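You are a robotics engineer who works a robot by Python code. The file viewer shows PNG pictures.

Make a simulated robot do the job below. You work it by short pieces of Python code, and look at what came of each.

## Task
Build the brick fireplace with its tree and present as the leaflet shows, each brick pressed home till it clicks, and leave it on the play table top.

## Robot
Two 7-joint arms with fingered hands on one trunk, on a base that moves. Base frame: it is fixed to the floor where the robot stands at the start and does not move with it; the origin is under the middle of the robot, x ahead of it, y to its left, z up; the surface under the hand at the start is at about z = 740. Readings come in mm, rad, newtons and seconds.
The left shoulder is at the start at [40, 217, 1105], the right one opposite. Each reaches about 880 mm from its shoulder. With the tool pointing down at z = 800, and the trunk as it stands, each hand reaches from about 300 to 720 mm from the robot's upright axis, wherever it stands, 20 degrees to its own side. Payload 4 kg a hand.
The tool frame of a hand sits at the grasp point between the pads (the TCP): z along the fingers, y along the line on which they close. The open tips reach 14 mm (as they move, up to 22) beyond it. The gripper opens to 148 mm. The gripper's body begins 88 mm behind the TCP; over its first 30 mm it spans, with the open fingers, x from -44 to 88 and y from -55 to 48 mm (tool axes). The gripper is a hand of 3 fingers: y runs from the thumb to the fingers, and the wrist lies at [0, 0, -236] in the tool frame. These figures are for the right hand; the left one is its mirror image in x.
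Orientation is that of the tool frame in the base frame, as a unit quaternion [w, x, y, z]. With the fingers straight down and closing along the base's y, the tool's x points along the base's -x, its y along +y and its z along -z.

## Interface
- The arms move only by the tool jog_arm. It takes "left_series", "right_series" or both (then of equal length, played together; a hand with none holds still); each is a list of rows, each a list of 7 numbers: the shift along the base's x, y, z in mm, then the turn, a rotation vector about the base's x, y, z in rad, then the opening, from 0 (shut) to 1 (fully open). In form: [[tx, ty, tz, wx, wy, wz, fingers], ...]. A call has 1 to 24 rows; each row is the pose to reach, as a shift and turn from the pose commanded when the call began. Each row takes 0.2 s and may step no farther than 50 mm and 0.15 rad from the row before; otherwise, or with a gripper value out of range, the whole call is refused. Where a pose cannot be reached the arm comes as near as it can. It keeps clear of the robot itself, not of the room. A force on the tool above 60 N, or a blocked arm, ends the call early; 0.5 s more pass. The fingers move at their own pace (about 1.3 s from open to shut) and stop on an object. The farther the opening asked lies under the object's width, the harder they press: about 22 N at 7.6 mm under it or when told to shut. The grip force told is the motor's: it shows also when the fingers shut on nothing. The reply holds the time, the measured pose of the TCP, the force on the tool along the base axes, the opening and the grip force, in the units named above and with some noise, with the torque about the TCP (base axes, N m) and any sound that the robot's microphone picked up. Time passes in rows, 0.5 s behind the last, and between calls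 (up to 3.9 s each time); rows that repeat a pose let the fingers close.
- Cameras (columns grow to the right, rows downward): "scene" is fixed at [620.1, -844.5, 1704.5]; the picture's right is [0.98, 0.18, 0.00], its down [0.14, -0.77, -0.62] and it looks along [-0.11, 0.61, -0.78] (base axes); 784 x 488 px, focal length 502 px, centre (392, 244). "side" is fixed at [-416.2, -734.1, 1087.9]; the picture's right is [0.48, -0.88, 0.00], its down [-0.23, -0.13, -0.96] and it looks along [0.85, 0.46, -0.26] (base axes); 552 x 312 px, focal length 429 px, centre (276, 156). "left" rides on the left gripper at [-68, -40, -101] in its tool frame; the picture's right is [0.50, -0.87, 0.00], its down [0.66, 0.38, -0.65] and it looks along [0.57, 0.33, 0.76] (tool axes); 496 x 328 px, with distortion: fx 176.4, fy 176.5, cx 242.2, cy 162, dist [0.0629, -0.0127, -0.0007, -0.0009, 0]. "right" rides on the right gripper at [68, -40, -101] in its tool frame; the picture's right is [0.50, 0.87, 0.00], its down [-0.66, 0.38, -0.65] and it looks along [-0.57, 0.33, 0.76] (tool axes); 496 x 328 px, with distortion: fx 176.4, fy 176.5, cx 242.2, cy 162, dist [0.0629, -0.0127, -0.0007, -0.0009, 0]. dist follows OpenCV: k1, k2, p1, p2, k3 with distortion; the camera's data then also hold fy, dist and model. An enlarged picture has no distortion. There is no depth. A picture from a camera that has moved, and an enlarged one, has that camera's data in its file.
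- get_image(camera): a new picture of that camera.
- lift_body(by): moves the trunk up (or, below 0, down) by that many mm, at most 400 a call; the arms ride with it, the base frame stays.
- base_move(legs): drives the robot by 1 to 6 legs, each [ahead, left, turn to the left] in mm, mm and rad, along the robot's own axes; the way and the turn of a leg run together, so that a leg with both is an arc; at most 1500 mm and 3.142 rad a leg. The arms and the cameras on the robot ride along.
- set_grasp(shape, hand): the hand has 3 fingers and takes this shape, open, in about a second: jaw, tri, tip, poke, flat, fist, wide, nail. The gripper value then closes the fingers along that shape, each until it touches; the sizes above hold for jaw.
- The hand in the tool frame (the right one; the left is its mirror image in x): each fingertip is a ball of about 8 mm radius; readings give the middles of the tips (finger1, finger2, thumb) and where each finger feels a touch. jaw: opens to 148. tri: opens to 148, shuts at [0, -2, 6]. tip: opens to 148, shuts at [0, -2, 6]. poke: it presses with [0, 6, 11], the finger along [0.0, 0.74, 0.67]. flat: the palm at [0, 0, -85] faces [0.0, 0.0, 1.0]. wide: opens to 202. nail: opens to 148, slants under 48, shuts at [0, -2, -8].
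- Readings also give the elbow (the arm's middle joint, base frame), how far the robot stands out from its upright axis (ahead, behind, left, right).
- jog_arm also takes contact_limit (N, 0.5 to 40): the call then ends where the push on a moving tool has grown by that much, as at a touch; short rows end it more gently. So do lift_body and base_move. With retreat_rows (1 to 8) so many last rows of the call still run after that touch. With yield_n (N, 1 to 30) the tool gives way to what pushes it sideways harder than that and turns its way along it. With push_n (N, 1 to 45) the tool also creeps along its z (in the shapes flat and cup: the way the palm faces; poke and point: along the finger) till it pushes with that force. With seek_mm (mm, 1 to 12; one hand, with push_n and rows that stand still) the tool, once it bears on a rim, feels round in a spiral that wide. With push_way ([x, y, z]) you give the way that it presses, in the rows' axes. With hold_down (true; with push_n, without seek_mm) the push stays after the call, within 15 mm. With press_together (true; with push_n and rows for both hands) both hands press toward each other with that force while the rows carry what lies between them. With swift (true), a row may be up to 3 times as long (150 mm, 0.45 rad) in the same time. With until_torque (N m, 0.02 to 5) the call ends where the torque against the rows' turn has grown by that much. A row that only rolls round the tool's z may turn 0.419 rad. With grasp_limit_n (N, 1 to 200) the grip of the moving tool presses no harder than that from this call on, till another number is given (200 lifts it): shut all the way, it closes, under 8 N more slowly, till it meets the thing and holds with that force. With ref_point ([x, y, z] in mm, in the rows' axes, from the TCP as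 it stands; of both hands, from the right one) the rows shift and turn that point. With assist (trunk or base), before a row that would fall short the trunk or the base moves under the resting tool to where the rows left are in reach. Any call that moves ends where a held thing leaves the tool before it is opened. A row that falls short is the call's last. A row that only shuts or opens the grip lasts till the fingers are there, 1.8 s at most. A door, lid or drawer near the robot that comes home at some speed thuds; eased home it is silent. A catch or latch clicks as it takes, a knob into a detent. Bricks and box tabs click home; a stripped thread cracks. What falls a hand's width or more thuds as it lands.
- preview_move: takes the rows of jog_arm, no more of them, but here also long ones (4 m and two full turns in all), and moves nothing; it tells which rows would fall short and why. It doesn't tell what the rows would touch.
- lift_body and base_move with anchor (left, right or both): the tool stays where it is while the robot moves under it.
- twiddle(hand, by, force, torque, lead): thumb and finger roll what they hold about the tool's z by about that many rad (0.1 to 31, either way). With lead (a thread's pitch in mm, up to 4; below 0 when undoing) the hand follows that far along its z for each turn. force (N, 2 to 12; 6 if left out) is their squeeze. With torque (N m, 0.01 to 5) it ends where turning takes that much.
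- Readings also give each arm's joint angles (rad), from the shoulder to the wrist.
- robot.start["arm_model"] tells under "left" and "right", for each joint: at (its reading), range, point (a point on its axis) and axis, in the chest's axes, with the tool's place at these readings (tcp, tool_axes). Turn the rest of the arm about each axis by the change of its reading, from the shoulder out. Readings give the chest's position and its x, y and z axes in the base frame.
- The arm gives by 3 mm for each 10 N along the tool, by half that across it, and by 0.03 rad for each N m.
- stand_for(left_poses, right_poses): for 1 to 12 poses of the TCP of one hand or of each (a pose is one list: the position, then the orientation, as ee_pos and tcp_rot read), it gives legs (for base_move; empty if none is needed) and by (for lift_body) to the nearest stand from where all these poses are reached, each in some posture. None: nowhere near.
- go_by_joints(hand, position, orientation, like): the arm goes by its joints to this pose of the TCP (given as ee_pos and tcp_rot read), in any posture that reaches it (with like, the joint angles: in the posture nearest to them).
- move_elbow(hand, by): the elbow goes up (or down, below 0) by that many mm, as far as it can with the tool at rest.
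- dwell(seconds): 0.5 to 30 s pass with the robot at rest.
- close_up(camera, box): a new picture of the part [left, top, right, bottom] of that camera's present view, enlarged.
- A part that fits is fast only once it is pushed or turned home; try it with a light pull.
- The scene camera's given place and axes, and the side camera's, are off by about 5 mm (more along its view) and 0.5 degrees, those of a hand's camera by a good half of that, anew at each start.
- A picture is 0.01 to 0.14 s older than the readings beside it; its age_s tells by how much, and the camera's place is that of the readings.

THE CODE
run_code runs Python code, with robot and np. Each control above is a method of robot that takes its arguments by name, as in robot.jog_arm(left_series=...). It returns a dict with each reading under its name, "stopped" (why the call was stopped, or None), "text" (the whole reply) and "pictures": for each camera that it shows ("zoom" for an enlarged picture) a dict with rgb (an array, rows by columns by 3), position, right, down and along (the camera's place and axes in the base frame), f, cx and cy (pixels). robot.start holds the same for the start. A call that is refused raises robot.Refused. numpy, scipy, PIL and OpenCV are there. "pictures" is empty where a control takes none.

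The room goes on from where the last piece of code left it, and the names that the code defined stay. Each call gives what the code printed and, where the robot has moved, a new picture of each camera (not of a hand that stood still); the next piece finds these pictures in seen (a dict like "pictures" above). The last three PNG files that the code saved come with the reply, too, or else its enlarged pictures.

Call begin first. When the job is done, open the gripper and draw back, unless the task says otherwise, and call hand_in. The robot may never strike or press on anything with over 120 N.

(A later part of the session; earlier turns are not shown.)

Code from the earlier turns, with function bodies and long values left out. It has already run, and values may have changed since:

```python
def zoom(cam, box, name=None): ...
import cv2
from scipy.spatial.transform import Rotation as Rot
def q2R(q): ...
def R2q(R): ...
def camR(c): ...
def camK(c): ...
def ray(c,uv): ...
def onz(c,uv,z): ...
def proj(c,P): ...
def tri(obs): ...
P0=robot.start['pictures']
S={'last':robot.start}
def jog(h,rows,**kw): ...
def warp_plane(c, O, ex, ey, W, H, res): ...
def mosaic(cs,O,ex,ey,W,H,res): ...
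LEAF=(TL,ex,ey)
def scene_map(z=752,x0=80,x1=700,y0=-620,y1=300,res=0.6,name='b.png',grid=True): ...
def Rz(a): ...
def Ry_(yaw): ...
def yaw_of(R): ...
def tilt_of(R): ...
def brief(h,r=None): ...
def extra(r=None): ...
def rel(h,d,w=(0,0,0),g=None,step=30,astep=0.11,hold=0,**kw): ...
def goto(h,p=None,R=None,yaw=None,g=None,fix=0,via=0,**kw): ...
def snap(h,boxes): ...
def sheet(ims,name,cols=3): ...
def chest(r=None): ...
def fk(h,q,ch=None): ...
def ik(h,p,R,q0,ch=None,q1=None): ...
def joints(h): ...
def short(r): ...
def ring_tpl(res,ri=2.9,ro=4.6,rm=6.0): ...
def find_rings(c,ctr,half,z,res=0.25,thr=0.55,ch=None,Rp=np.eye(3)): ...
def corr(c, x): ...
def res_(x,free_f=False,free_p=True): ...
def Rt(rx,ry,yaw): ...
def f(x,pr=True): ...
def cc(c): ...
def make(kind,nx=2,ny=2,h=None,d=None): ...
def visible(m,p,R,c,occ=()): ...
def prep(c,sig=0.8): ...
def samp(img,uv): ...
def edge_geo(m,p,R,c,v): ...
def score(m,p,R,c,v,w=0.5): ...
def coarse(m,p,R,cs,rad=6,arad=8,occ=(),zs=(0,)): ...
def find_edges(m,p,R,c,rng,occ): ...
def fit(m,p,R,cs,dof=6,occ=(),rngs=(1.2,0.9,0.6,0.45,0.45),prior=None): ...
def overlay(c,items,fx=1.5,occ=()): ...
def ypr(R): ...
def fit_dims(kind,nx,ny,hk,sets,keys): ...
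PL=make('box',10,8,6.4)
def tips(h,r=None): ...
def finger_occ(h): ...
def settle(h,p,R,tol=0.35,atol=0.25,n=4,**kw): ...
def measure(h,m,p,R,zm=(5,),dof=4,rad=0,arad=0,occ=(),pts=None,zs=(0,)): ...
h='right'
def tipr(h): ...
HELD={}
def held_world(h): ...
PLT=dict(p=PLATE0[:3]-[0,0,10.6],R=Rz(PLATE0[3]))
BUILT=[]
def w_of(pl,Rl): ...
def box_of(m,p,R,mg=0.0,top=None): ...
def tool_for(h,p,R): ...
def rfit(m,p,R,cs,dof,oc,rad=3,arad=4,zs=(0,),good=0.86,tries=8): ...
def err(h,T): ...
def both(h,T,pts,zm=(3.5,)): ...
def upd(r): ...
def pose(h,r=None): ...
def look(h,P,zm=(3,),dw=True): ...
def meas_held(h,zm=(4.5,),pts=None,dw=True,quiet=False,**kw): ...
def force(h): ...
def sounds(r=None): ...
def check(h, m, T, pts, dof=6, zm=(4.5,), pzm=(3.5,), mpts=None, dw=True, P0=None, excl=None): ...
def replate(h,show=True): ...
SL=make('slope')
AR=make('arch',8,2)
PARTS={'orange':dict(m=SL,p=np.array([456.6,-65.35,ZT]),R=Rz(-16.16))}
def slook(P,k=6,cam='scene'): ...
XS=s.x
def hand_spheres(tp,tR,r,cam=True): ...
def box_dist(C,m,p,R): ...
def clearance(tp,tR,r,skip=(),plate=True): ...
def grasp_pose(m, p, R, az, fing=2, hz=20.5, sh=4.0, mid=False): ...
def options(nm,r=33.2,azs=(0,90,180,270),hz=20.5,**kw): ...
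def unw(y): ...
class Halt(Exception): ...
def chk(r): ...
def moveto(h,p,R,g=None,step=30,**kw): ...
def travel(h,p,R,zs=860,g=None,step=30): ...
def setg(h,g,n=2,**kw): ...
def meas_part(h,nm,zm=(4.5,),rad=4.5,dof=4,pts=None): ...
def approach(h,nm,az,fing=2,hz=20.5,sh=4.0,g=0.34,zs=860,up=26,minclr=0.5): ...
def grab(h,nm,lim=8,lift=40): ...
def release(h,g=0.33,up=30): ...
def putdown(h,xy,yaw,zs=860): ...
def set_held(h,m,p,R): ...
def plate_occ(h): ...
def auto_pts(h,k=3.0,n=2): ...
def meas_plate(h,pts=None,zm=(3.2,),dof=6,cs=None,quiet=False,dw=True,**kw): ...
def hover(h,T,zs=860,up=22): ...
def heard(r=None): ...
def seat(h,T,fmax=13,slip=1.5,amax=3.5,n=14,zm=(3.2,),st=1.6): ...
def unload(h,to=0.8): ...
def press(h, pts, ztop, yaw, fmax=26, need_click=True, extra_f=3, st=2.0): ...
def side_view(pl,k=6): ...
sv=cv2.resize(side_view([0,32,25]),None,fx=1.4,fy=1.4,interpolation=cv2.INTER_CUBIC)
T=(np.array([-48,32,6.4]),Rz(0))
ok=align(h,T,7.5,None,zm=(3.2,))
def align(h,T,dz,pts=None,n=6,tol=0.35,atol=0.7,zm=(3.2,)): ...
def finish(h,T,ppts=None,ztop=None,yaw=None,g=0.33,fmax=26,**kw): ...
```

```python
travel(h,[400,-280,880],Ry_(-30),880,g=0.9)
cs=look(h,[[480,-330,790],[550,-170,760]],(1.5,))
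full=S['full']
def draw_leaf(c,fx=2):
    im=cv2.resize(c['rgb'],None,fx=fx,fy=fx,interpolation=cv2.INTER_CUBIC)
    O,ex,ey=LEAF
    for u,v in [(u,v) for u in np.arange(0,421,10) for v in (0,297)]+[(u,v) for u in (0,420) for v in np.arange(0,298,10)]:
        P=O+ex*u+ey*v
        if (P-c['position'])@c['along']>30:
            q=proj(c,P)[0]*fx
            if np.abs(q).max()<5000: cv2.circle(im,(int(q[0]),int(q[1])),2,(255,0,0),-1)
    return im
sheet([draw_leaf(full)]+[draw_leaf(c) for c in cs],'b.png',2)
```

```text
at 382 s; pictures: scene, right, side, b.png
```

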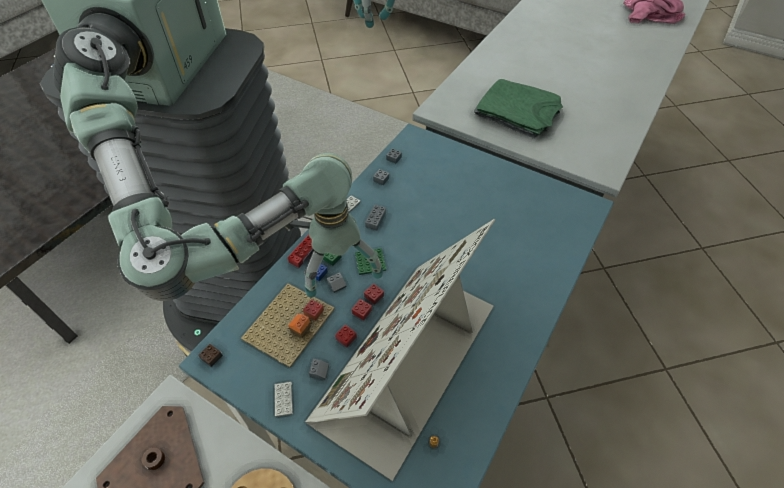

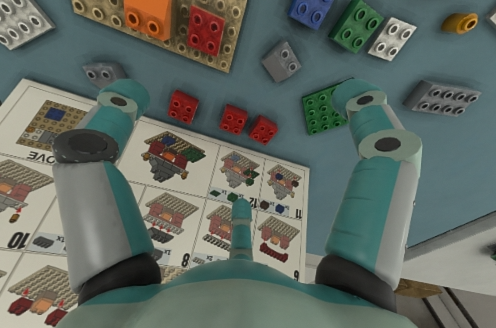

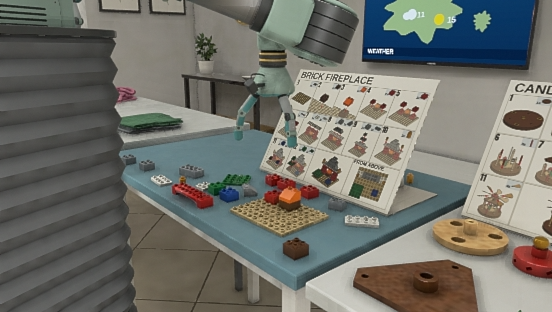

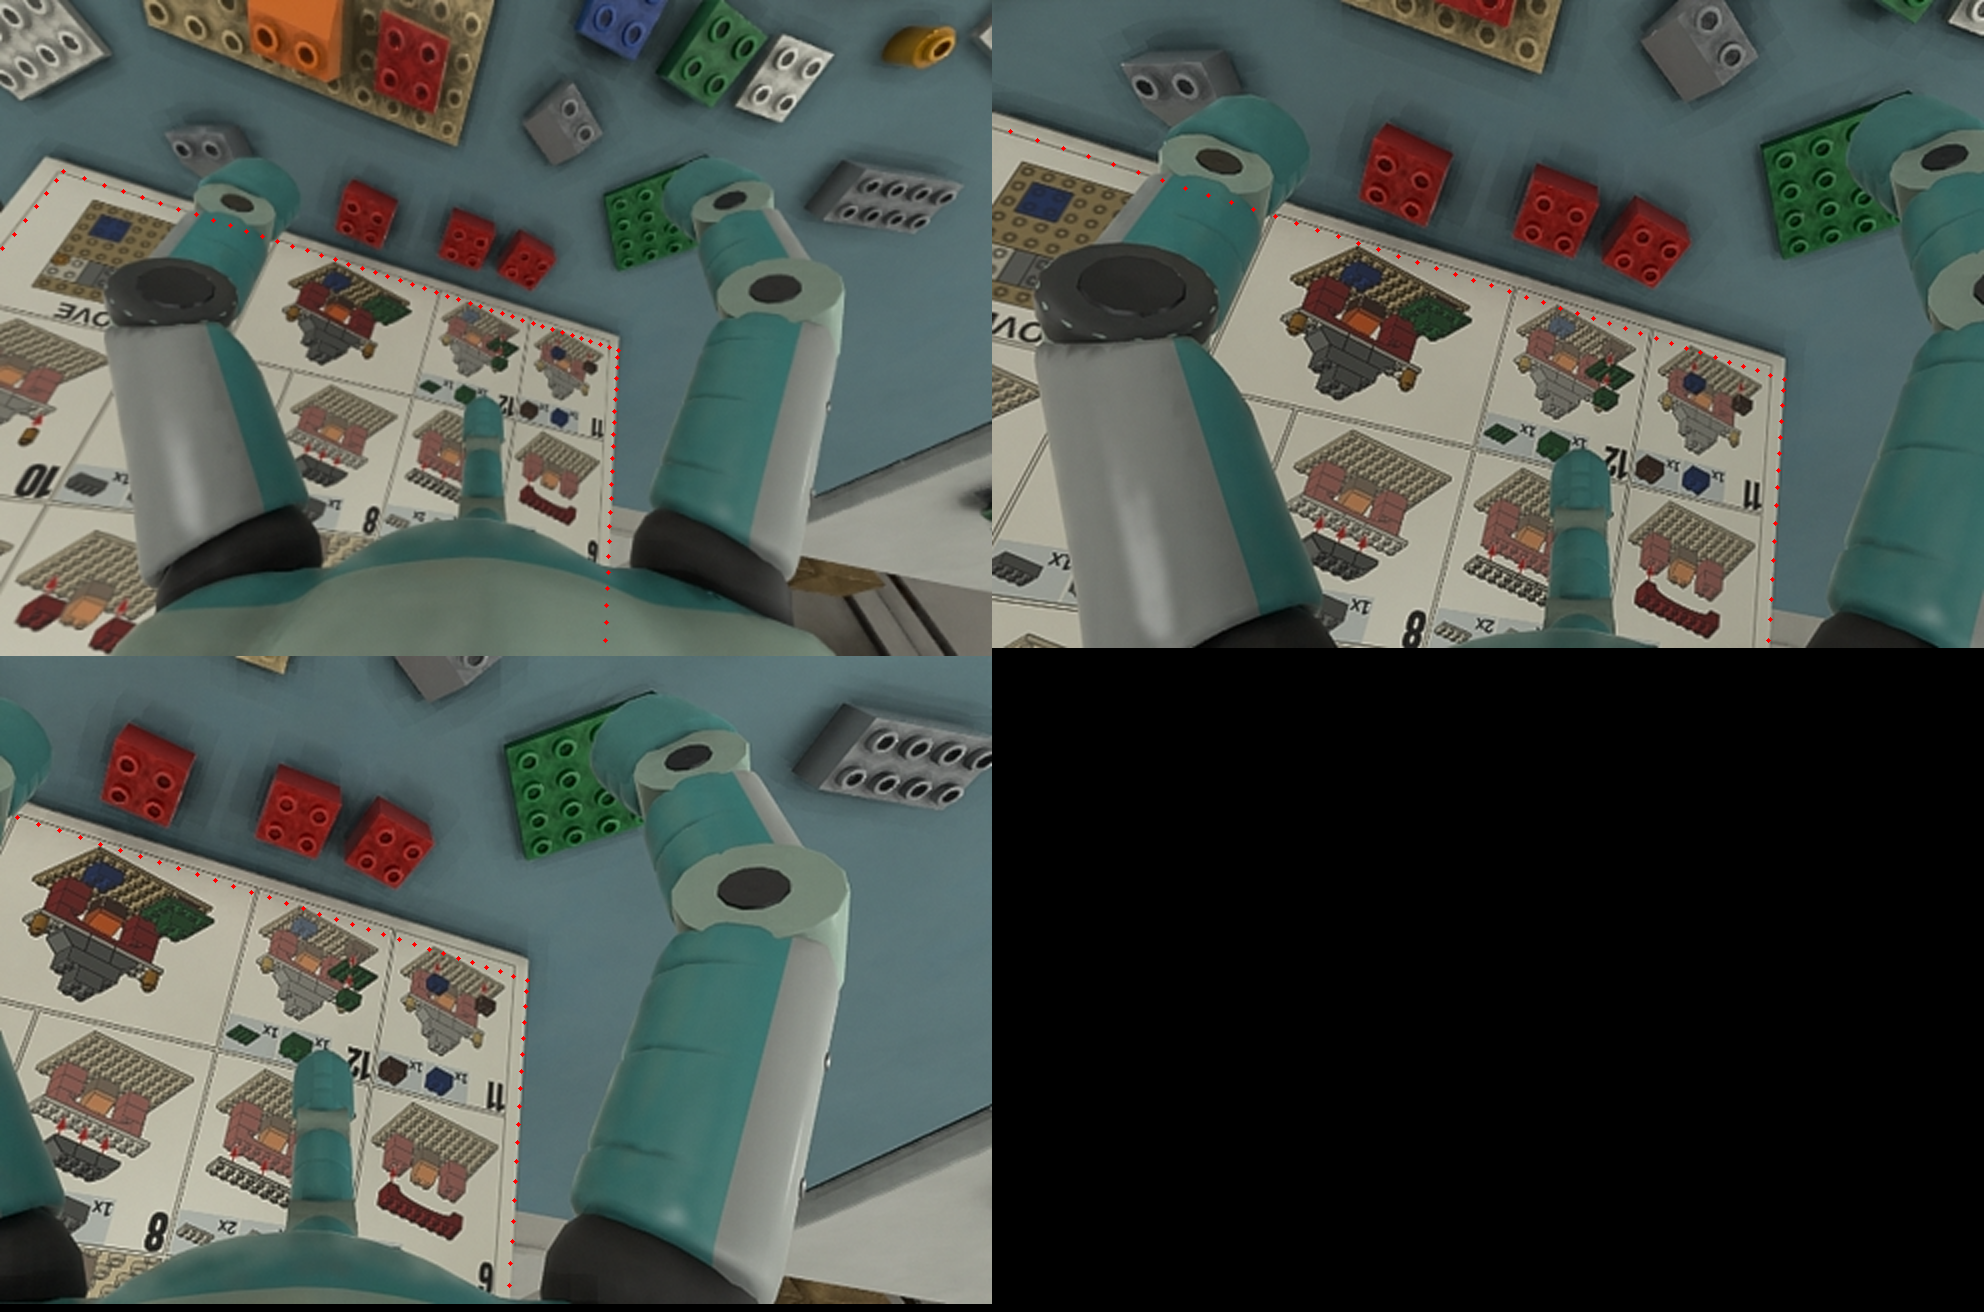

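```python
scc=corr(P0['scene'],XS)
BRn,e1=tri([(full,(22.5,78)),(scc,(306,421))]);print(BRn,e1,onz(full,(22.5,78),744))
BLn,e2=tri([(cs[1],(264,151)),(scc,proj(P0['scene'],[700-238*.6,300-768*.6,759])[0])]);print(BLn,e2,onz(cs[1],(264,151),744))
TLn,e3=tri([(scc,(494,220)),(P0['side'],(301,69))]);print(TLn,e3)
TLn2,e3=tri([(scc,(494,220)),(P0['right'],(266,345))]) if False else (None,None)
ex=(BRn-BLn);ex[2]=0;ex/=np.linalg.norm(ex);ey=BLn-TLn;ey-=ex*(ey@ex);print(np.linalg.norm(ey),np.degrees(np.arcsin(-ey[2]/np.linalg.norm(ey))));ey/=np.linalg.norm(ey)
LEAF=(BLn-ey*300,ex,ey);LN=np.cross(LEAF[2],LEAF[1]);LN=LN*np.sign(-LN[0]);print(LEAF)
def clearance(tp,tR,r,skip=(),plate=True):
    C,Rr=hand_spheres(tp,tR,r);out=[]
    items=[(k,v['m'],v['p'],v['R']) for k,v in PARTS.items()]+[(nm,m,*w_of(pl,Rl)) for m,pl,Rl,nm in BUILT]+([('plate',PL,PLT['p'],PLT['R'])] if plate else [])
    for k,m,p,R in items:
        if k not in skip: out.append((round(float((box_dist(C,m,p,R)-Rr).min()),1),k))
    A=C-LEAF[0];u=A@LEAF[1];v=A@LEAF[2]
    out.append((round(float((np.sqrt((A@LN)**2+np.maximum(np.maximum(-u,u-425),0)**2+np.maximum(np.maximum(-v,v-300),0)**2)-Rr).min()),1),'leaflet'))
    return sorted(out)[:2]
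for n in ['red1','red2','red3']:
    meas_part(h,n,zm=(6,))
for n in ['red1','red2','red3']:
    for f in (2,1,0): print('finger',f);options(n,fing=f,sh=4.5,r=32.4)
sheet([draw_leaf(full)],'b.png',2)
```

```text
[ 393.087 -546.642  746.359] [0.6643661781849667, 0.6643661781848682] [[ 393.209 -549.621  744.   ]]
[ 546.157 -155.6    744.344] [1.2264322522425306, 1.2264322522424977] [[ 545.625 -156.766  744.   ]]
[ 687.097 -214.413 1008.761] [1.0753522672099198, 1.0753522672098648]
305.33198357305787 59.996715578773
(array([ 685.851, -210.282, 1004.143]), array([-0.365, -0.931,  0.   ]), array([-0.466,  0.182, -0.866]))
red1 [ 462.139 -249.11   738.46 ] [-121.291    0.       0.   ] moved [ 0.3   -1.978 -1.34 ] {'inl': 0.94, 'mad': 0.043, 'n': 284}
red2 [ 444.051 -293.438  739.122] [-112.589    0.       0.   ] moved [-0.022 -1.86  -0.678] {'inl': 0.97, 'mad': 0.044, 'n': 283}
red3 [ 425.877 -361.704  738.951] [-117.708    0.       0.   ] moved [ 0.397 -1.62  -0.849] {'inl': 0.95, 'mad': 0.039, 'n': 248}
finger 2
red1 az 0 yaw -151 [(-9.5, 'red2'), (1.7, 'leaflet')]
red1 az 90 yaw -61 [(-4.7, 'leaflet'), (-4.3, 'red2')]
red1 az 180 yaw 29 [(7.4, 'leaflet'), (9.6, 'red2')]
red1 az 270 yaw 119 [(-9.5, 'red2'), (3.2, 'leaflet')]
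finger 1
red1 az 0 yaw 89 [(-9.5, 'red2'), (1.7, 'leaflet')]
red1 az 90 yaw 179 [(-4.7, 'leaflet'), (-4.3, 'red2')]
red1 az 180 yaw -91 [(7.4, 'leaflet'), (9.6, 'red2')]
red1 az 270 yaw -1 [(-9.5, 'red2'), (17.0, 'leaflet')]
finger 0
red1 az 0 yaw -31 [(-9.5, 'red2'), (1.7, 'leaflet')]
red1 az 90 yaw 59 [(-4.7, 'leaflet'), (-4.3, 'red2')]
red1 az 180 yaw 149 [(2.3, 'leaflet'), (9.6, 'red2')]
red1 az 270 yaw -121 [(-9.5, 'red2'), (17.0, 'leaflet')]
finger 2
red2 az 0 yaw -143 [(-2.9, 'red3'), (4.6, 'leaflet')]
red2 az 90 yaw -53 [(-7.0, 'red1'), (-4.5, 'leaflet')]
red2 az 180 yaw 37 [(-9.5, 'red1'), (5.3, 'leaflet')]
red2 az 270 yaw 127 [(-7.5, 'red1'), (3.0, 'leaflet')]
finger 1
red2 az 0 yaw 97 [(-2.9, 'red3'), (4.6, 'leaflet')]
red2 az 90 yaw -173 [(-7.0, 'red1'), (-4.5, 'leaflet')]
red2 az 180 yaw -83 [(-9.5, 'red1'), (5.3, 'leaflet')]
red2 az 270 yaw 7 [(-7.5, 'red1'), (6.9, 'red3')]
finger 0
red2 az 0 yaw -23 [(-2.9, 'red3'), (4.6, 'leaflet')]
red2 az 90 yaw 67 [(-7.0, 'red1'), (-4.5, 'leaflet')]
red2 az 180 yaw 157 [(-9.5, 'red1'), (5.3, 'leaflet')]
red2 az 270 yaw -113 [(-7.5, 'red1'), (6.9, 'red3')]
finger 2
red3 az 0 yaw -148 [(-3.7, 'leaflet'), (13.5, 'slope_b')]
red3 az 90 yaw -58 [(-9.4, 'leaflet'), (4.7, 'red2')]
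red3 az 180 yaw 32 [(-1.1, 'red2'), (-0.0, 'leaflet')]
red3 az 270 yaw 122 [(-3.5, 'leaflet'), (11.9, 'plate')]
finger 1
red3 az 0 yaw 92 [(-3.7, 'leaflet'), (13.5, 'slope_b')]
red3 az 90 yaw -178 [(-9.4, 'leaflet'), (4.7, 'red2')]
red3 az 180 yaw -88 [(-1.1, 'red2'), (-0.0, 'leaflet')]
red3 az 270 yaw 2 [(11.9, 'plate'), (13.0, 'leaflet')]
finger 0
red3 az 0 yaw -28 [(-3.7, 'leaflet'), (13.5, 'slope_b')]
red3 az 90 yaw 62 [(-9.4, 'leaflet'), (4.7, 'red2')]
red3 az 180 yaw 152 [(-1.7, 'leaflet'), (-1.1, 'red2')]
red3 az 270 yaw -118 [(11.9, 'plate'), (13.0, 'leaflet')]
at 384 s; pictures: scene, side, b.png
```

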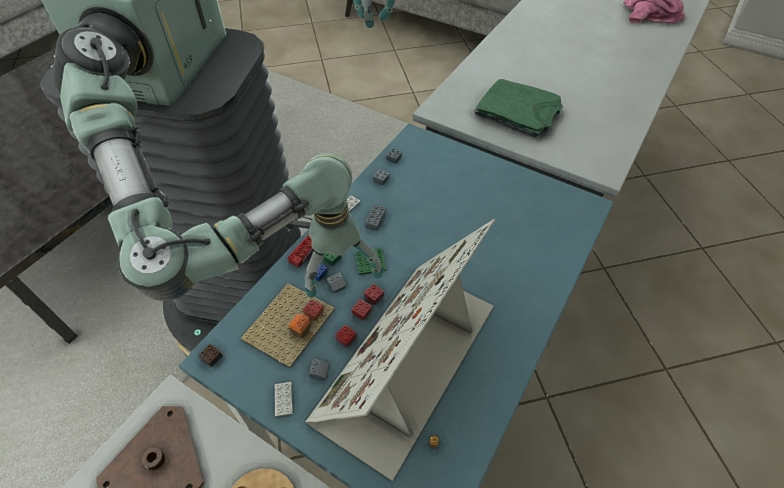

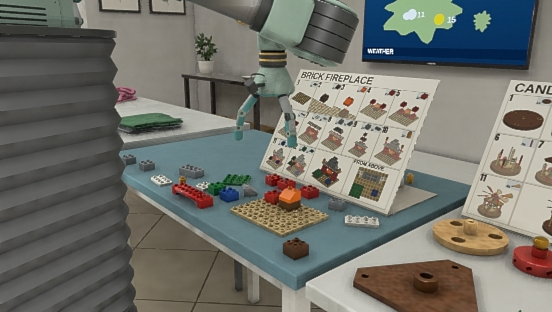

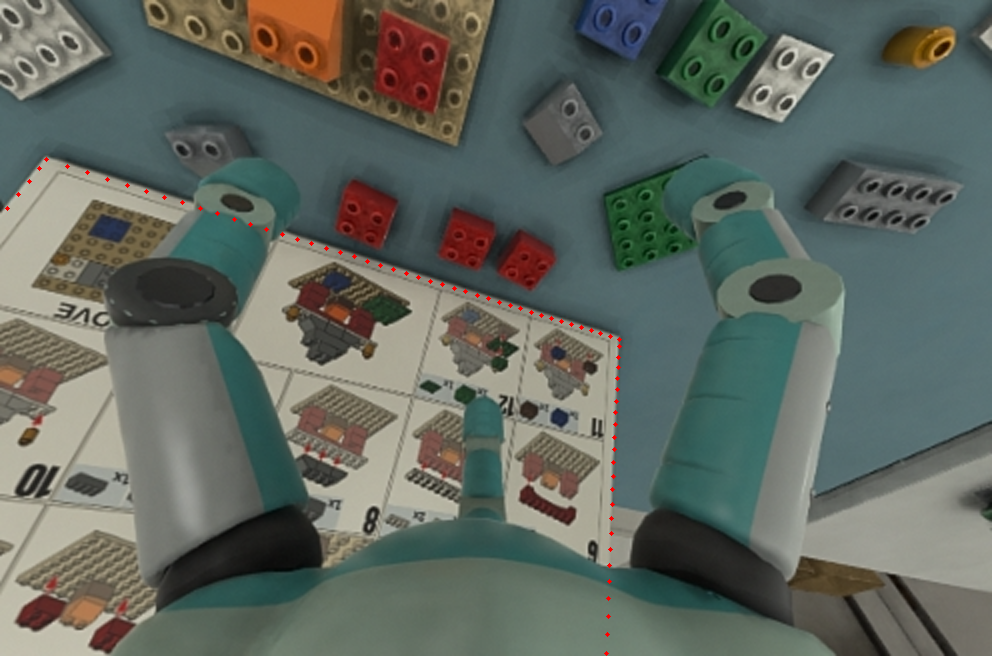

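```python
NP=[0]
_sheet=sheet
def sheet(ims,name=None,cols=3):
    NP[0]+=1;_sheet(ims,'v%03d.png'%NP[0],cols)
approach(h,'red3',270,fing=1,sh=4.5,g=0.33,zs=860);grab(h,'red3');ov=S['ov']
T=(np.array([48,32,6.4]),Rz(90))
hover(h,T,zs=860);ok=align(h,T,7.5);print(ok)
sheet(ov[:1]+S['ov'][:1],cols=2)
if ok: finish(h,T)
```

```text
red3 [ 425.442 -361.715  739.266] [-117.84    0.      0.  ] moved [-0.435 -0.011  0.315] {'inl': 0.97, 'mad': 0.058, 'n': 273}
clearance [(11.8, 'plate'), (13.5, 'leaflet')] yaw 2
red3 [ 425.346 -360.662  739.379] [-117.742    0.       0.   ] moved [-0.096  1.052  0.113] {'inl': 0.99, 'mad': 0.057, 'n': 262}
red3 [ 424.901 -360.049  740.233] [-117.813    0.       0.   ] moved [-0.446  0.613  0.855] {'inl': 0.97, 'mad': 0.056, 'n': 266}
at grasp, off by [ 0.087  0.101 -0.067] F [-0.19  0.2  -0.46]
right p=[ 422.1 -358.3  759.2] yaw=1.83 tilt=0.36 F=[-0.4, 0.5, 0.8] T=[0.0, -0.01, 0.04] w=31.6 gf=6.4 stop=None | right_touch: [[8.9, 4.9, 4.8], [-18.3, 7.9, 5.9], [-3.1, -20.0, 6.2]]
  tips r [15.795 25.742 24.9  ] az [ 31.275 149.151 -90.   ] z [5. 6. 6.]
held in tool [-5.5   -2.127 19.859] moved [-1.38   0.111 -0.673] turned [-0.95   0.436  0.273] world [ 426.284 -359.891  741.002] [-118.084    0.463   -0.934] {'inl': 0.97, 'mad': 0.042, 'n': 216}
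held in tool [-5.55  -2.157 19.874] moved [-0.05  -0.029  0.015] turned [-0.022 -0.04  -0.306] world [ 425.604 -361.769  780.912] [-117.835    0.412   -0.967] {'inl': 0.96, 'mad': 0.041, 'n': 214}
grip 31.3 8.2
tool yaw 100 tilt 0.8 clearance [(-0.0, 'plate'), (15.4, 'brown1')]
  q [0.867, 1.297, -1.389, 1.906, -2.334, 1.349, 0.117] elbow [70.0, -545.1, 1146.8] chest [-48.8, 13.5, 1225.7]
err [ 0.733 -0.425 22.547] ang [ 0.341  0.187 -0.404] inl 0.97 0.94 | plate [ 296.442 -351.046  739.434] -109.44 | in tool [-5.695 -2.412 19.716]
err [-0.855  0.657  7.479] ang [ 0.797  0.175 -0.414] inl 0.98 0.94 | plate [ 296.383 -350.25   740.964] -109.51 | in tool [-5.686 -2.366 19.712]
err [-0.085 -0.296  7.882] ang [ 0.174 -0.095  0.239] inl 0.97 0.94 | plate [ 295.704 -351.213  738.806] -109.51 | in tool [-5.701 -2.367 19.737]
True
 e [-0.33 -0.06  4.84] a [ 0.1 -0.1  0.3] F [0.  0.1 0.1] slip [-0.  0.  0.] 0.98 0.95  
 e [0.02 0.68 4.03] a [-0.3  0.1  0.3] F [ 0.  -0.   1.2] slip [-0.1  0.1 -0.1] 0.96 0.96  
 e [-0.06 -0.16  3.27] a [ 0.2 -0.3 -0. ] F [ 0.4 -1.1  3.8] slip [ 0.   0.1 -0.4] 0.98 0.95  
 e [-0.09 -0.14  3.11] a [-0.1 -0.2 -0.1] F [-1.1 -0.2  5.1] slip [-0.1  0.3 -0.7] 0.99 0.96  
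 e [-0.08 -0.17  2.95] a [-0.  -0.8 -0.1] F [-1.5 -1.3  7.7] slip [ 0.1  0.6 -1. ] 0.98 0.96  
 e [-0.12 -0.14  2.71] a [ 0.1 -0.6 -0.1] F [-1.6 -1.   9.5] slip [-0.   0.5 -1.2] 0.97 0.96  
 e [-0.11 -0.24  1.25] a [-0.3 -1.8  0. ] F [-1.1 -1.7 10.4] slip [ 0.2  0.7 -1.5] 0.98 0.96  
 e [-0.07 -0.27  1.01] a [-0.4 -1.8  0.1] F [-0.9 -2.5 12.1] slip [ 0.2  0.8 -1.5] 0.97 0.96  
unloaded [0.12 0.18 0.43]
released 49.2 [-0.3  -0.16  0.11] None
placed err [-0.07  -0.206  0.982] ang [-0.328 -1.75  -0.047] inl 0.98 0.94 | plate [ 297.267 -350.39   738.928] -109.45
press [48. 32.] [np.float64(2.1), np.float64(5.2), np.float64(8.5), np.float64(11.8), np.float64(15.4), 'click', np.float64(19.5)] lat [-2.1 -2.8] z 1.1 w 0.0
placed err [-0.118 -0.074 -0.048] ang [-0.117  0.251 -0.046] inl 0.98 0.93 | plate [ 296.661 -350.76   740.604] -109.38
red3 clicks 1
at 438 s; pictures: scene, right, side, v001.png
```

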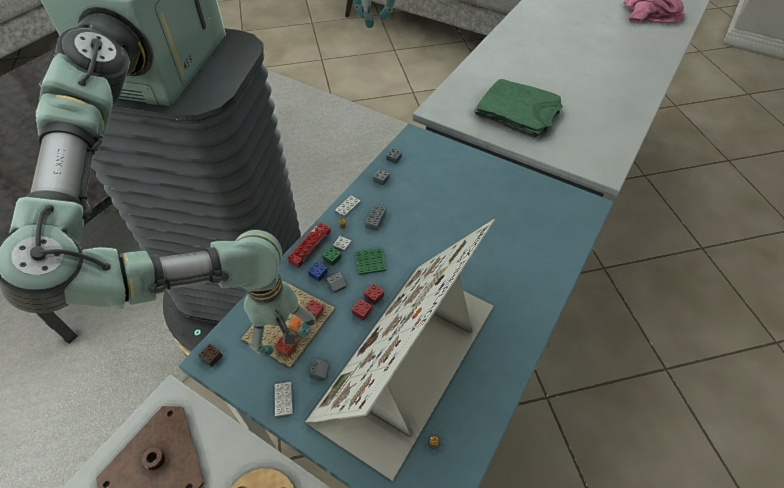

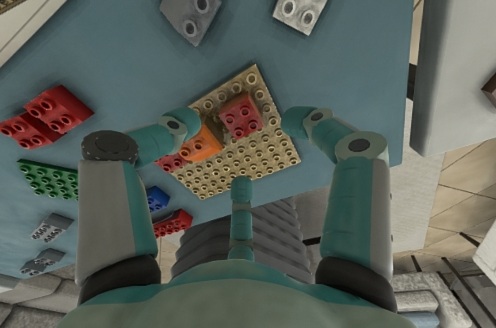

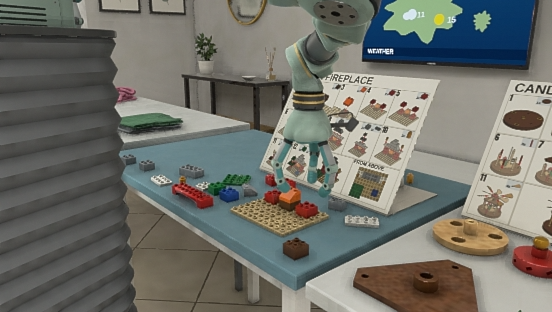

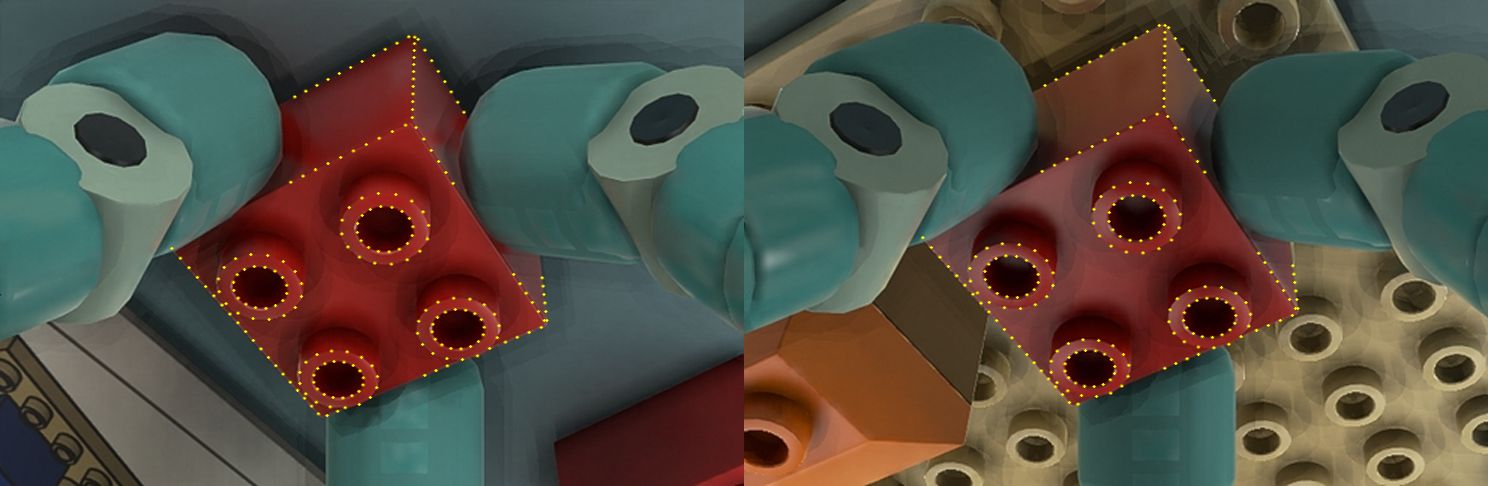

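```python
def sheet(ims,name=None,cols=2):
    NP[0]+=1;w=max(i.shape[1] for i in ims);cols=min(cols,len(ims));s=min(1,1900/(w*cols))
    if s<1: ims=[cv2.resize(i,None,fx=s,fy=s,interpolation=cv2.INTER_AREA) for i in ims]
    _sheet(ims,'v%03d.png'%NP[0],cols)
approach(h,'red1',180,fing=2,sh=4.5,g=0.33,zs=860);grab(h,'red1');ov=S['ov']
T=(np.array([-48,32,25.6]),Rz(0))
hover(h,T,zs=860);ok=align(h,T,7.5);print(ok)
if ok: finish(h,T)
```

```text
red1 [ 460.058 -249.893  740.631] [-121.14    0.      0.  ] moved [-2.081 -0.783  2.171] {'inl': 0.98, 'mad': 0.054, 'n': 248}
clearance [(7.6, 'red2'), (9.8, 'leaflet')] yaw 29
red1 [ 460.583 -249.069  739.987] [-121.176    0.       0.   ] moved [ 0.525  0.823 -0.643] {'inl': 1.0, 'mad': 0.053, 'n': 244}
red1 [ 462.101 -249.041  740.283] [-121.134    0.       0.   ] moved [1.518 0.029 0.295] {'inl': 0.95, 'mad': 0.045, 'n': 242}
at grasp, off by [-0.266 -0.462 -0.068] F [ 0.13  0.09 -0.11]
right p=[ 464.7 -244.3  758.7] yaw=28.82 tilt=0.36 F=[-0.1, 0.3, 0.0] T=[0.01, -0.01, -0.02] w=30.5 gf=5.4 stop=None | right_touch: [[19.8, 8.1, 5.8], [-8.6, 5.6, 5.2], [3.3, -19.3, 6.2]]
  tips r [25.949 16.571 23.901] az [ 30.32  150.341 -89.521] z [6.3 5.3 6.7]
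held in tool [ 4.999 -1.347 19.719] moved [ 0.524  1.148 -0.827] turned [-1.337 -1.705  0.47 ] world [ 460.997 -248.594  740.704] [-121.592   -0.865   -1.988] {'inl': 0.99, 'mad': 0.045, 'n': 227}
held in tool [ 4.913 -1.532 20.038] moved [-0.086 -0.185  0.319] turned [ 0.199  0.018 -0.466] world [ 459.884 -249.69   783.071] [-121.042   -0.84    -1.937] {'inl': 0.97, 'mad': 0.047, 'n': 223}
grip 30.2 5.7
tool yaw 41 tilt 1.8 clearance [(7.2, 'red4'), (15.8, 'orange')]
  q [0.901, 1.033, -1.278, 1.967, -2.562, 1.752, 1.246] elbow [140.6, -501.9, 1100.2] chest [-48.5, 14.2, 1226.5]
err [-0.021  0.667 24.165] ang [ 0.477 -1.182 -0.628] inl 1.0 0.99 | plate [ 295.921 -350.799  739.662] -109.31 | in tool [ 5.164 -1.648 19.665]
err [-0.69   0.546  6.73 ] ang [ 0.746 -1.94  -0.001] inl 0.98 0.98 | plate [ 297.061 -350.327  740.095] -109.23 | in tool [ 5.342 -1.778 19.979]
err [-0.31   0.977  7.075] ang [-0.858 -0.062 -0.23 ] inl 0.99 0.98 | plate [ 295.898 -352.036  740.404] -109.35 | in tool [ 5.301 -1.863 19.999]
err [0.539 0.124 6.757] ang [-0.577  0.164  0.359] inl 0.99 0.98 | plate [ 296.269 -348.957  740.293] -109.41 | in tool [ 5.353 -1.866 19.929]
err [0.237 0.317 7.213] ang [0.098 1.853 0.416] inl 1.0 0.97 | plate [ 296.608 -350.797  739.99 ] -109.42 | in tool [ 5.256 -1.904 19.825]
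err [1.047 0.266 8.276] ang [ 0.25   0.234 -0.274] inl 1.0 0.99 | plate [ 296.254 -350.972  740.273] -109.3 | in tool [ 5.284 -1.894 19.731]
err [-0.156 -0.155  7.654] ang [ 0.231  0.217 -0.275] inl 1.0 0.99 | plate [ 295.632 -350.54   740.126] -109.36 | in tool [ 5.305 -1.896 19.703]
True
 e [ 0.62 -0.44  4.95] a [ 0.4 -1.5 -0.2] F [0.1 0.1 0.1] slip [ 0.2 -0.2  0.3] 0.98 0.98  
 e [-0.68 -0.39  3.94] a [ 0.1  0.7 -0.3] F [-0.3 -0.2  0.2] slip [-0.1  0.1 -0.1] 1.0 0.98  
 e [-0.12  0.04  3.34] a [0.2 0.9 0. ] F [ 1.  -0.2  2. ] slip [-0.2  0.1 -0.5] 1.0 0.98  
 e [-0.17  0.08  3.01] a [0.2 0.7 0.1] F [1.1 0.7 4.8] slip [-0.1  0.  -0.5] 1.0 0.98  
 e [-0.13  0.09  2.82] a [0.1 0.8 0.1] F [-0.3  0.4  8.1] slip [ 0.   0.2 -1.1] 1.0 0.98  
 e [-0.17  0.06  2.67] a [0.5 0.9 0. ] F [-0.4 -0.3 10.4] slip [ 0.1  0.1 -1.7] 1.0 0.97  
unloaded [0.11 0.   1.45]
released 49.1 [-0.2  -0.02  0.66] None
placed err [-0.173  0.21   2.508] ang [1.124 0.962 0.019] inl 0.98 0.99 | plate [ 296.373 -350.694  739.942] -109.48
press [-48.  32.] [np.float64(3.3), np.float64(6.4), np.float64(8.9), np.float64(11.0), np.float64(15.4), np.float64(19.0), 'click', np.float64(21.3), np.float64(25.5)] lat [-4.  -1.8] z -0.4 w 0.0
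placed err [0.342 0.012 0.286] ang [-0.068 -0.125  0.202] inl 0.96 0.98 | plate [ 295.684 -350.093  740.503] -109.46
red1 clicks 1
at 495 s; pictures: scene, right, side, v003.png
```

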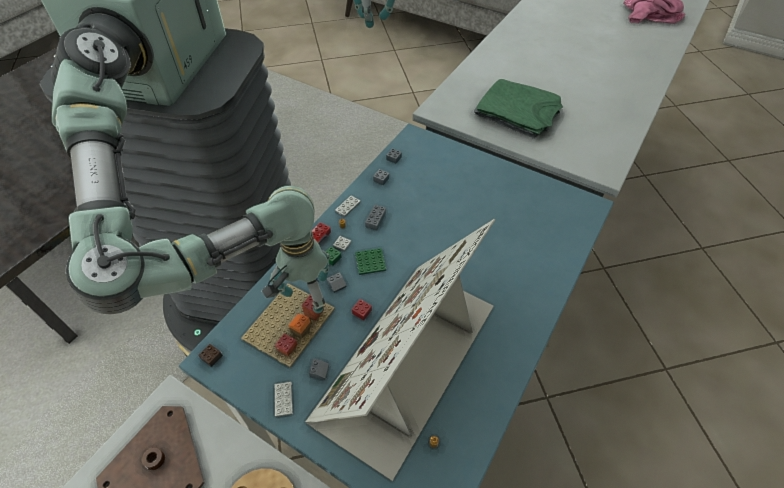

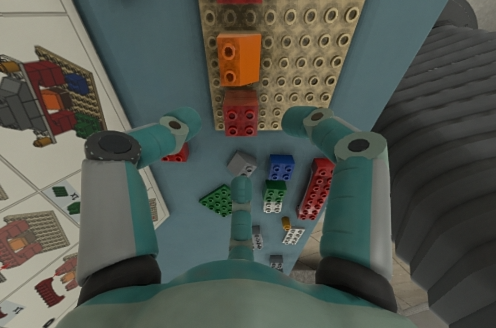

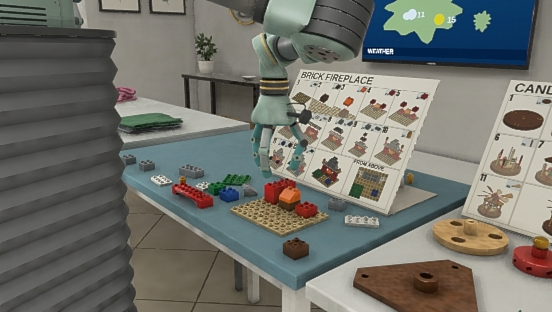

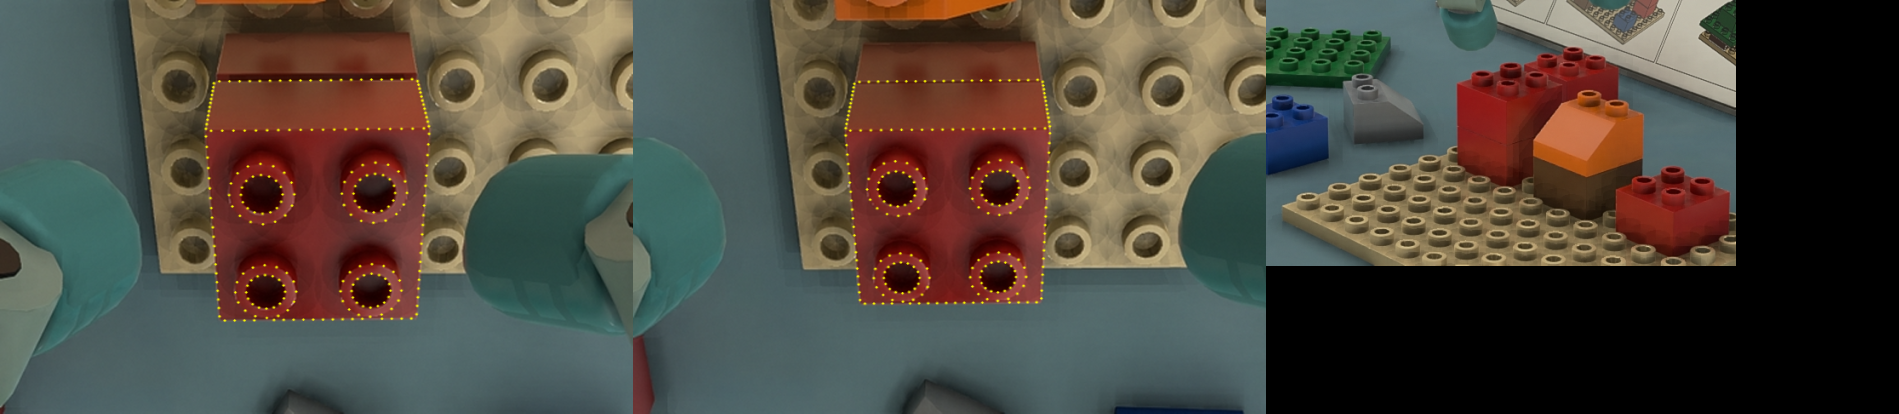

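```python
approach(h,'red2',270,fing=1,sh=4.5,g=0.33,zs=860);grab(h,'red2',lim=10);ov=S['ov']
T=(np.array([48,32,25.6]),Rz(90))
hover(h,T,zs=860);ok=align(h,T,7.5);print(ok)
if ok: finish(h,T)
```

```text
red2 [ 444.351 -292.938  740.479] [-112.78    0.      0.  ] moved [0.301 0.5   1.357] {'inl': 0.97, 'mad': 0.059, 'n': 274}
clearance [(23.3, 'plate'), (23.6, 'leaflet')] yaw 7
red2 [ 444.055 -292.413  740.219] [-112.706    0.       0.   ] moved [-0.296  0.525 -0.26 ] {'inl': 0.99, 'mad': 0.05, 'n': 266}
red2 [ 443.399 -292.225  739.74 ] [-112.787    0.       0.   ] moved [-0.656  0.188 -0.479] {'inl': 0.99, 'mad': 0.047, 'n': 267}
at grasp, off by [-0.034 -0.477 -0.079] F [ 0.24 -0.14  0.05]
right p=[ 440.7 -290.7  759.9] yaw=7.57 tilt=0.16 F=[-0.2, -0.3, 0.1] T=[0.0, 0.0, 0.01] w=30.9 gf=7.0 stop=None | right_touch: [[8.9, 5.8, 4.8], [-18.7, 8.1, 6.6], [-2.9, -18.7, 5.4]]
  tips r [15.671 25.453 24.3  ] az [ 33.284 149.808 -90.236] z [4.8 5.  5.1]
held in tool [-5.915 -1.432 19.556] moved [-2.051  1.338 -1.005] turned [-1.821  1.872 -0.403] world [ 445.764 -291.287  739.941] [-112.297    2.111   -1.57 ] {'inl': 0.96, 'mad': 0.043, 'n': 216}
held in tool [-6.298 -1.584 19.855] moved [-0.384 -0.151  0.299] turned [ 0.666 -1.61   0.276] world [ 446.735 -290.699  779.429] [-112.594    0.307   -1.19 ] {'inl': 0.95, 'mad': 0.041, 'n': 220}
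grip 30.5 6.6
tool yaw 101 tilt 1.1 clearance [(6.3, 'red3'), (16.6, 'orange')]
  q [0.901, 1.323, -1.379, 1.941, -2.321, 1.395, 0.093] elbow [66.0, -548.4, 1156.0] chest [-47.9, 14.2, 1226.1]
err [ 1.304 -1.18  22.584] ang [ 0.553 -0.411 -0.037] inl 0.97 0.94 | plate [ 295.326 -351.038  739.455] -109.41 | in tool [-6.288 -1.887 19.65 ]
err [-0.327  1.083  8.655] ang [ 0.251  0.129 -0.02 ] inl 0.96 0.93 | plate [ 295.695 -349.878  738.173] -109.55 | in tool [-6.251 -1.926 19.579]
err [-0.472  0.442  8.33 ] ang [ 0.245  0.133 -0.023] inl 0.96 0.93 | plate [ 295.144 -350.924  738.585] -109.44 | in tool [-6.251 -1.926 19.58 ]
err [0.281 0.294 7.878] ang [ 0.259  0.17  -0.066] inl 0.97 0.94 | plate [ 294.835 -350.89   739.653] -109.52 | in tool [-6.254 -1.936 19.574]
err [-0.539  0.117  7.33 ] ang [ 0.241  0.116 -0.041] inl 0.96 0.94 | plate [ 295.917 -350.704  740.272] -109.56 | in tool [-6.254 -1.928 19.582]
err [ 0.104 -0.003  6.946] ang [ 0.231  0.128 -0.03 ] inl 0.96 0.93 | plate [ 296.267 -349.867  740.507] -109.53 | in tool [-6.252 -1.922 19.581]
True
 e [0.36 0.74 4.63] a [ 0.2  0.1 -0. ] F [-0.   0.3 -0.2] slip [-0. -0. -0.] 0.96 0.93  
 e [-0.08 -0.08  3.48] a [ 0.3  0.1 -0.1] F [ 0.2 -0.   1.1] slip [-0.  -0.1 -0.2] 0.98 0.93  
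 e [-0.08 -0.08  3.21] a [ 0.7  0.5 -0.1] F [ 0.5 -0.2  4.1] slip [-0.2 -0.  -0.9] 0.98 0.93  
 e [-0.06 -0.07  3.09] a [ 1.   0.4 -0.1] F [ 0.6 -0.8  7.3] slip [-0.1 -0.  -1.3] 0.97 0.93  
 e [-0.07 -0.06  2.85] a [ 1.   0.7 -0.1] F [-0.2  0.5  9.4] slip [-0.2  0.  -1.5] 0.98 0.93  
unloaded [ 0.19 -0.49 -0.54]
released 49.0 [ 0.08 -0.12  0.09] None
placed err [-0.096 -0.057  2.743] ang [ 1.179  0.848 -0.053] inl 0.98 0.93 | plate [ 295.831 -351.158  740.522] -109.52
press [48. 32.] [np.float64(5.3), np.float64(7.6), np.float64(9.6), np.float64(13.0), np.float64(14.8), np.float64(18.8), 'click', np.float64(23.8)] lat [-1.5 -0.8] z 1.4 w 0.0
placed err [-0.006  0.319  0.256] ang [0.385 0.06  0.008] inl 0.97 0.94 | plate [ 296.748 -350.463  739.196] -109.54
red2 clicks 1
at 550 s; pictures: scene, right, side, v004.png
```

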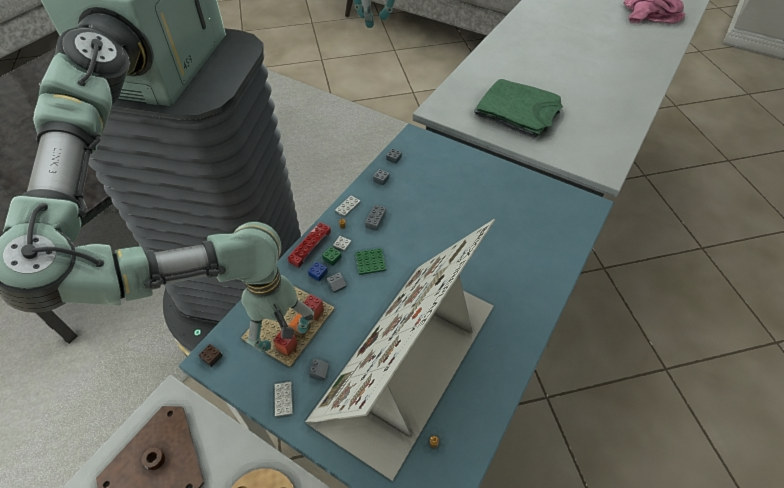

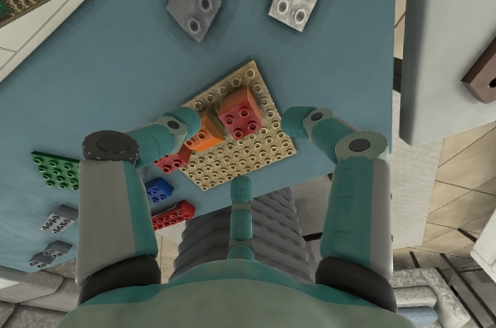

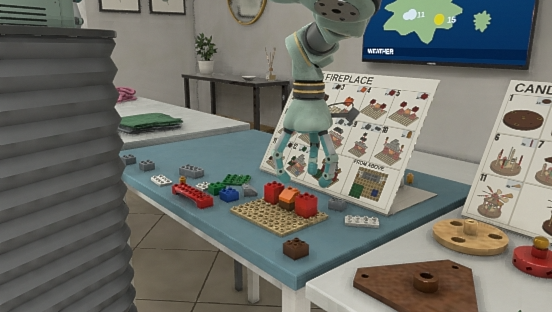

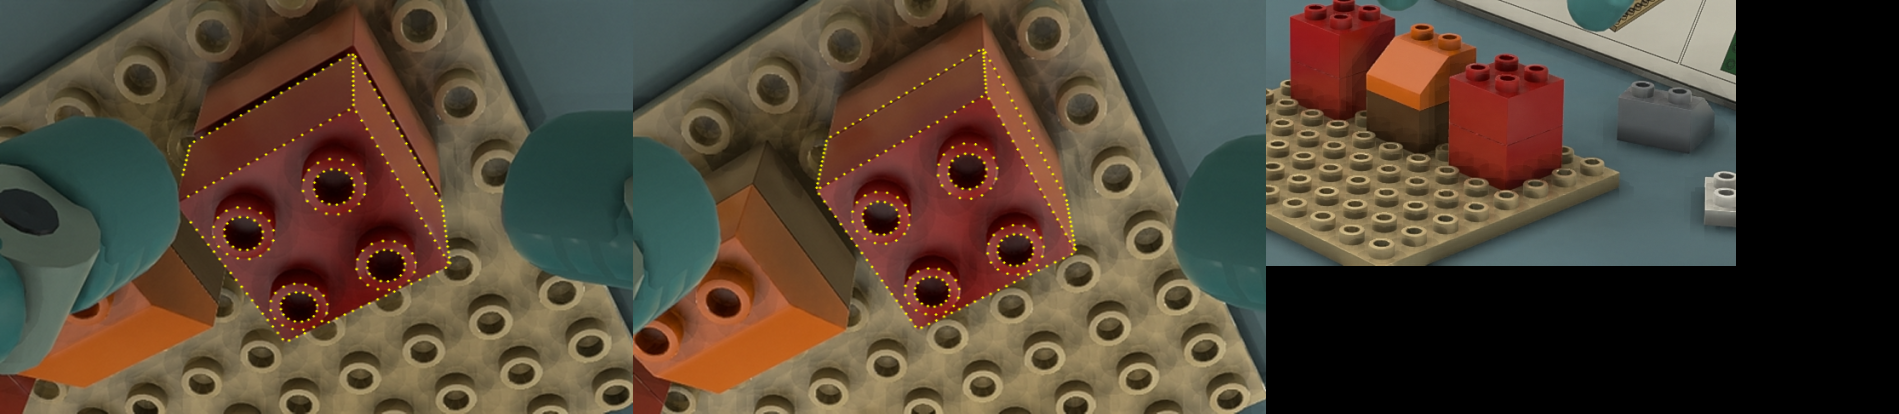

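```python
AR['pts']=[[-45,0,15],[0,0,19]];AR['zm']=(3.5,)
approach(h,'arch',180,fing=2,sh=4.5,g=0.33,zs=860,hz=20.5);ov=S['ov'];grab(h,'arch',lim=14,lift=30)
p,R=held_world(h);sv=slook(p,6,'side')['rgb']
sheet(ov+S['ov'][2:]+[sv],cols=2)
```

```text
arch [ 279.875 -139.083  740.568] [-110.644    0.       0.   ] moved [-0.15  -2.076  0.768] {'inl': 0.99, 'mad': 0.054, 'n': 590}
clearance [(8.1, 'green22'), (9.9, 'white22')] yaw 39
arch [ 280.068 -139.217  739.935] [-110.64    0.      0.  ] moved [ 0.193 -0.134 -0.633] {'inl': 0.99, 'mad': 0.06, 'n': 555}
arch [ 279.514 -138.796  740.085] [-110.633    0.       0.   ] moved [-0.554  0.421  0.15 ] {'inl': 0.99, 'mad': 0.059, 'n': 536}
arch [ 281.248 -139.22   739.831] [-110.586    0.       0.   ] moved [ 1.734 -0.424 -0.254] {'inl': 0.99, 'mad': 0.058, 'n': 537}
at grasp, off by [-0.276 -0.527  0.187] F [-0.25  0.11  0.21]
right p=[299.9 -90.1 759.4] yaw=39.52 tilt=0.34 F=[0.5, 0.1, -0.7] T=[-0.02, 0.02, 0.01] w=30.7 gf=11.5 stop=None | right_touch: [[19.4, 8.7, 5.2], [-6.6, 3.3, 3.4], [3.2, -19.3, 4.8]]
  tips r [25.229 12.093 22.608] az [ 31.548 150.255 -88.479] z [4.7 4.5 4.7]
held in tool [ 49.771 -26.929  19.044] moved [ 3.602 -0.543 -1.038] turned [-0.152 -0.359  0.434] world [ 278.91  -141.898  740.937] [-111.018   -0.181   -0.315] {'inl': 1.0, 'mad': 0.051, 'n': 505}
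held in tool [ 49.307 -26.925  21.349] moved [-0.464  0.004  2.305] turned [-1.161 -2.316 -0.274] world [ 277.296 -142.517  769.402] [-110.778   -1.271   -2.583] {'inl': 0.98, 'mad': 0.044, 'n': 483}
grip 30.8 13.9
at 568 s; pictures: scene, right, side, v005.png
```

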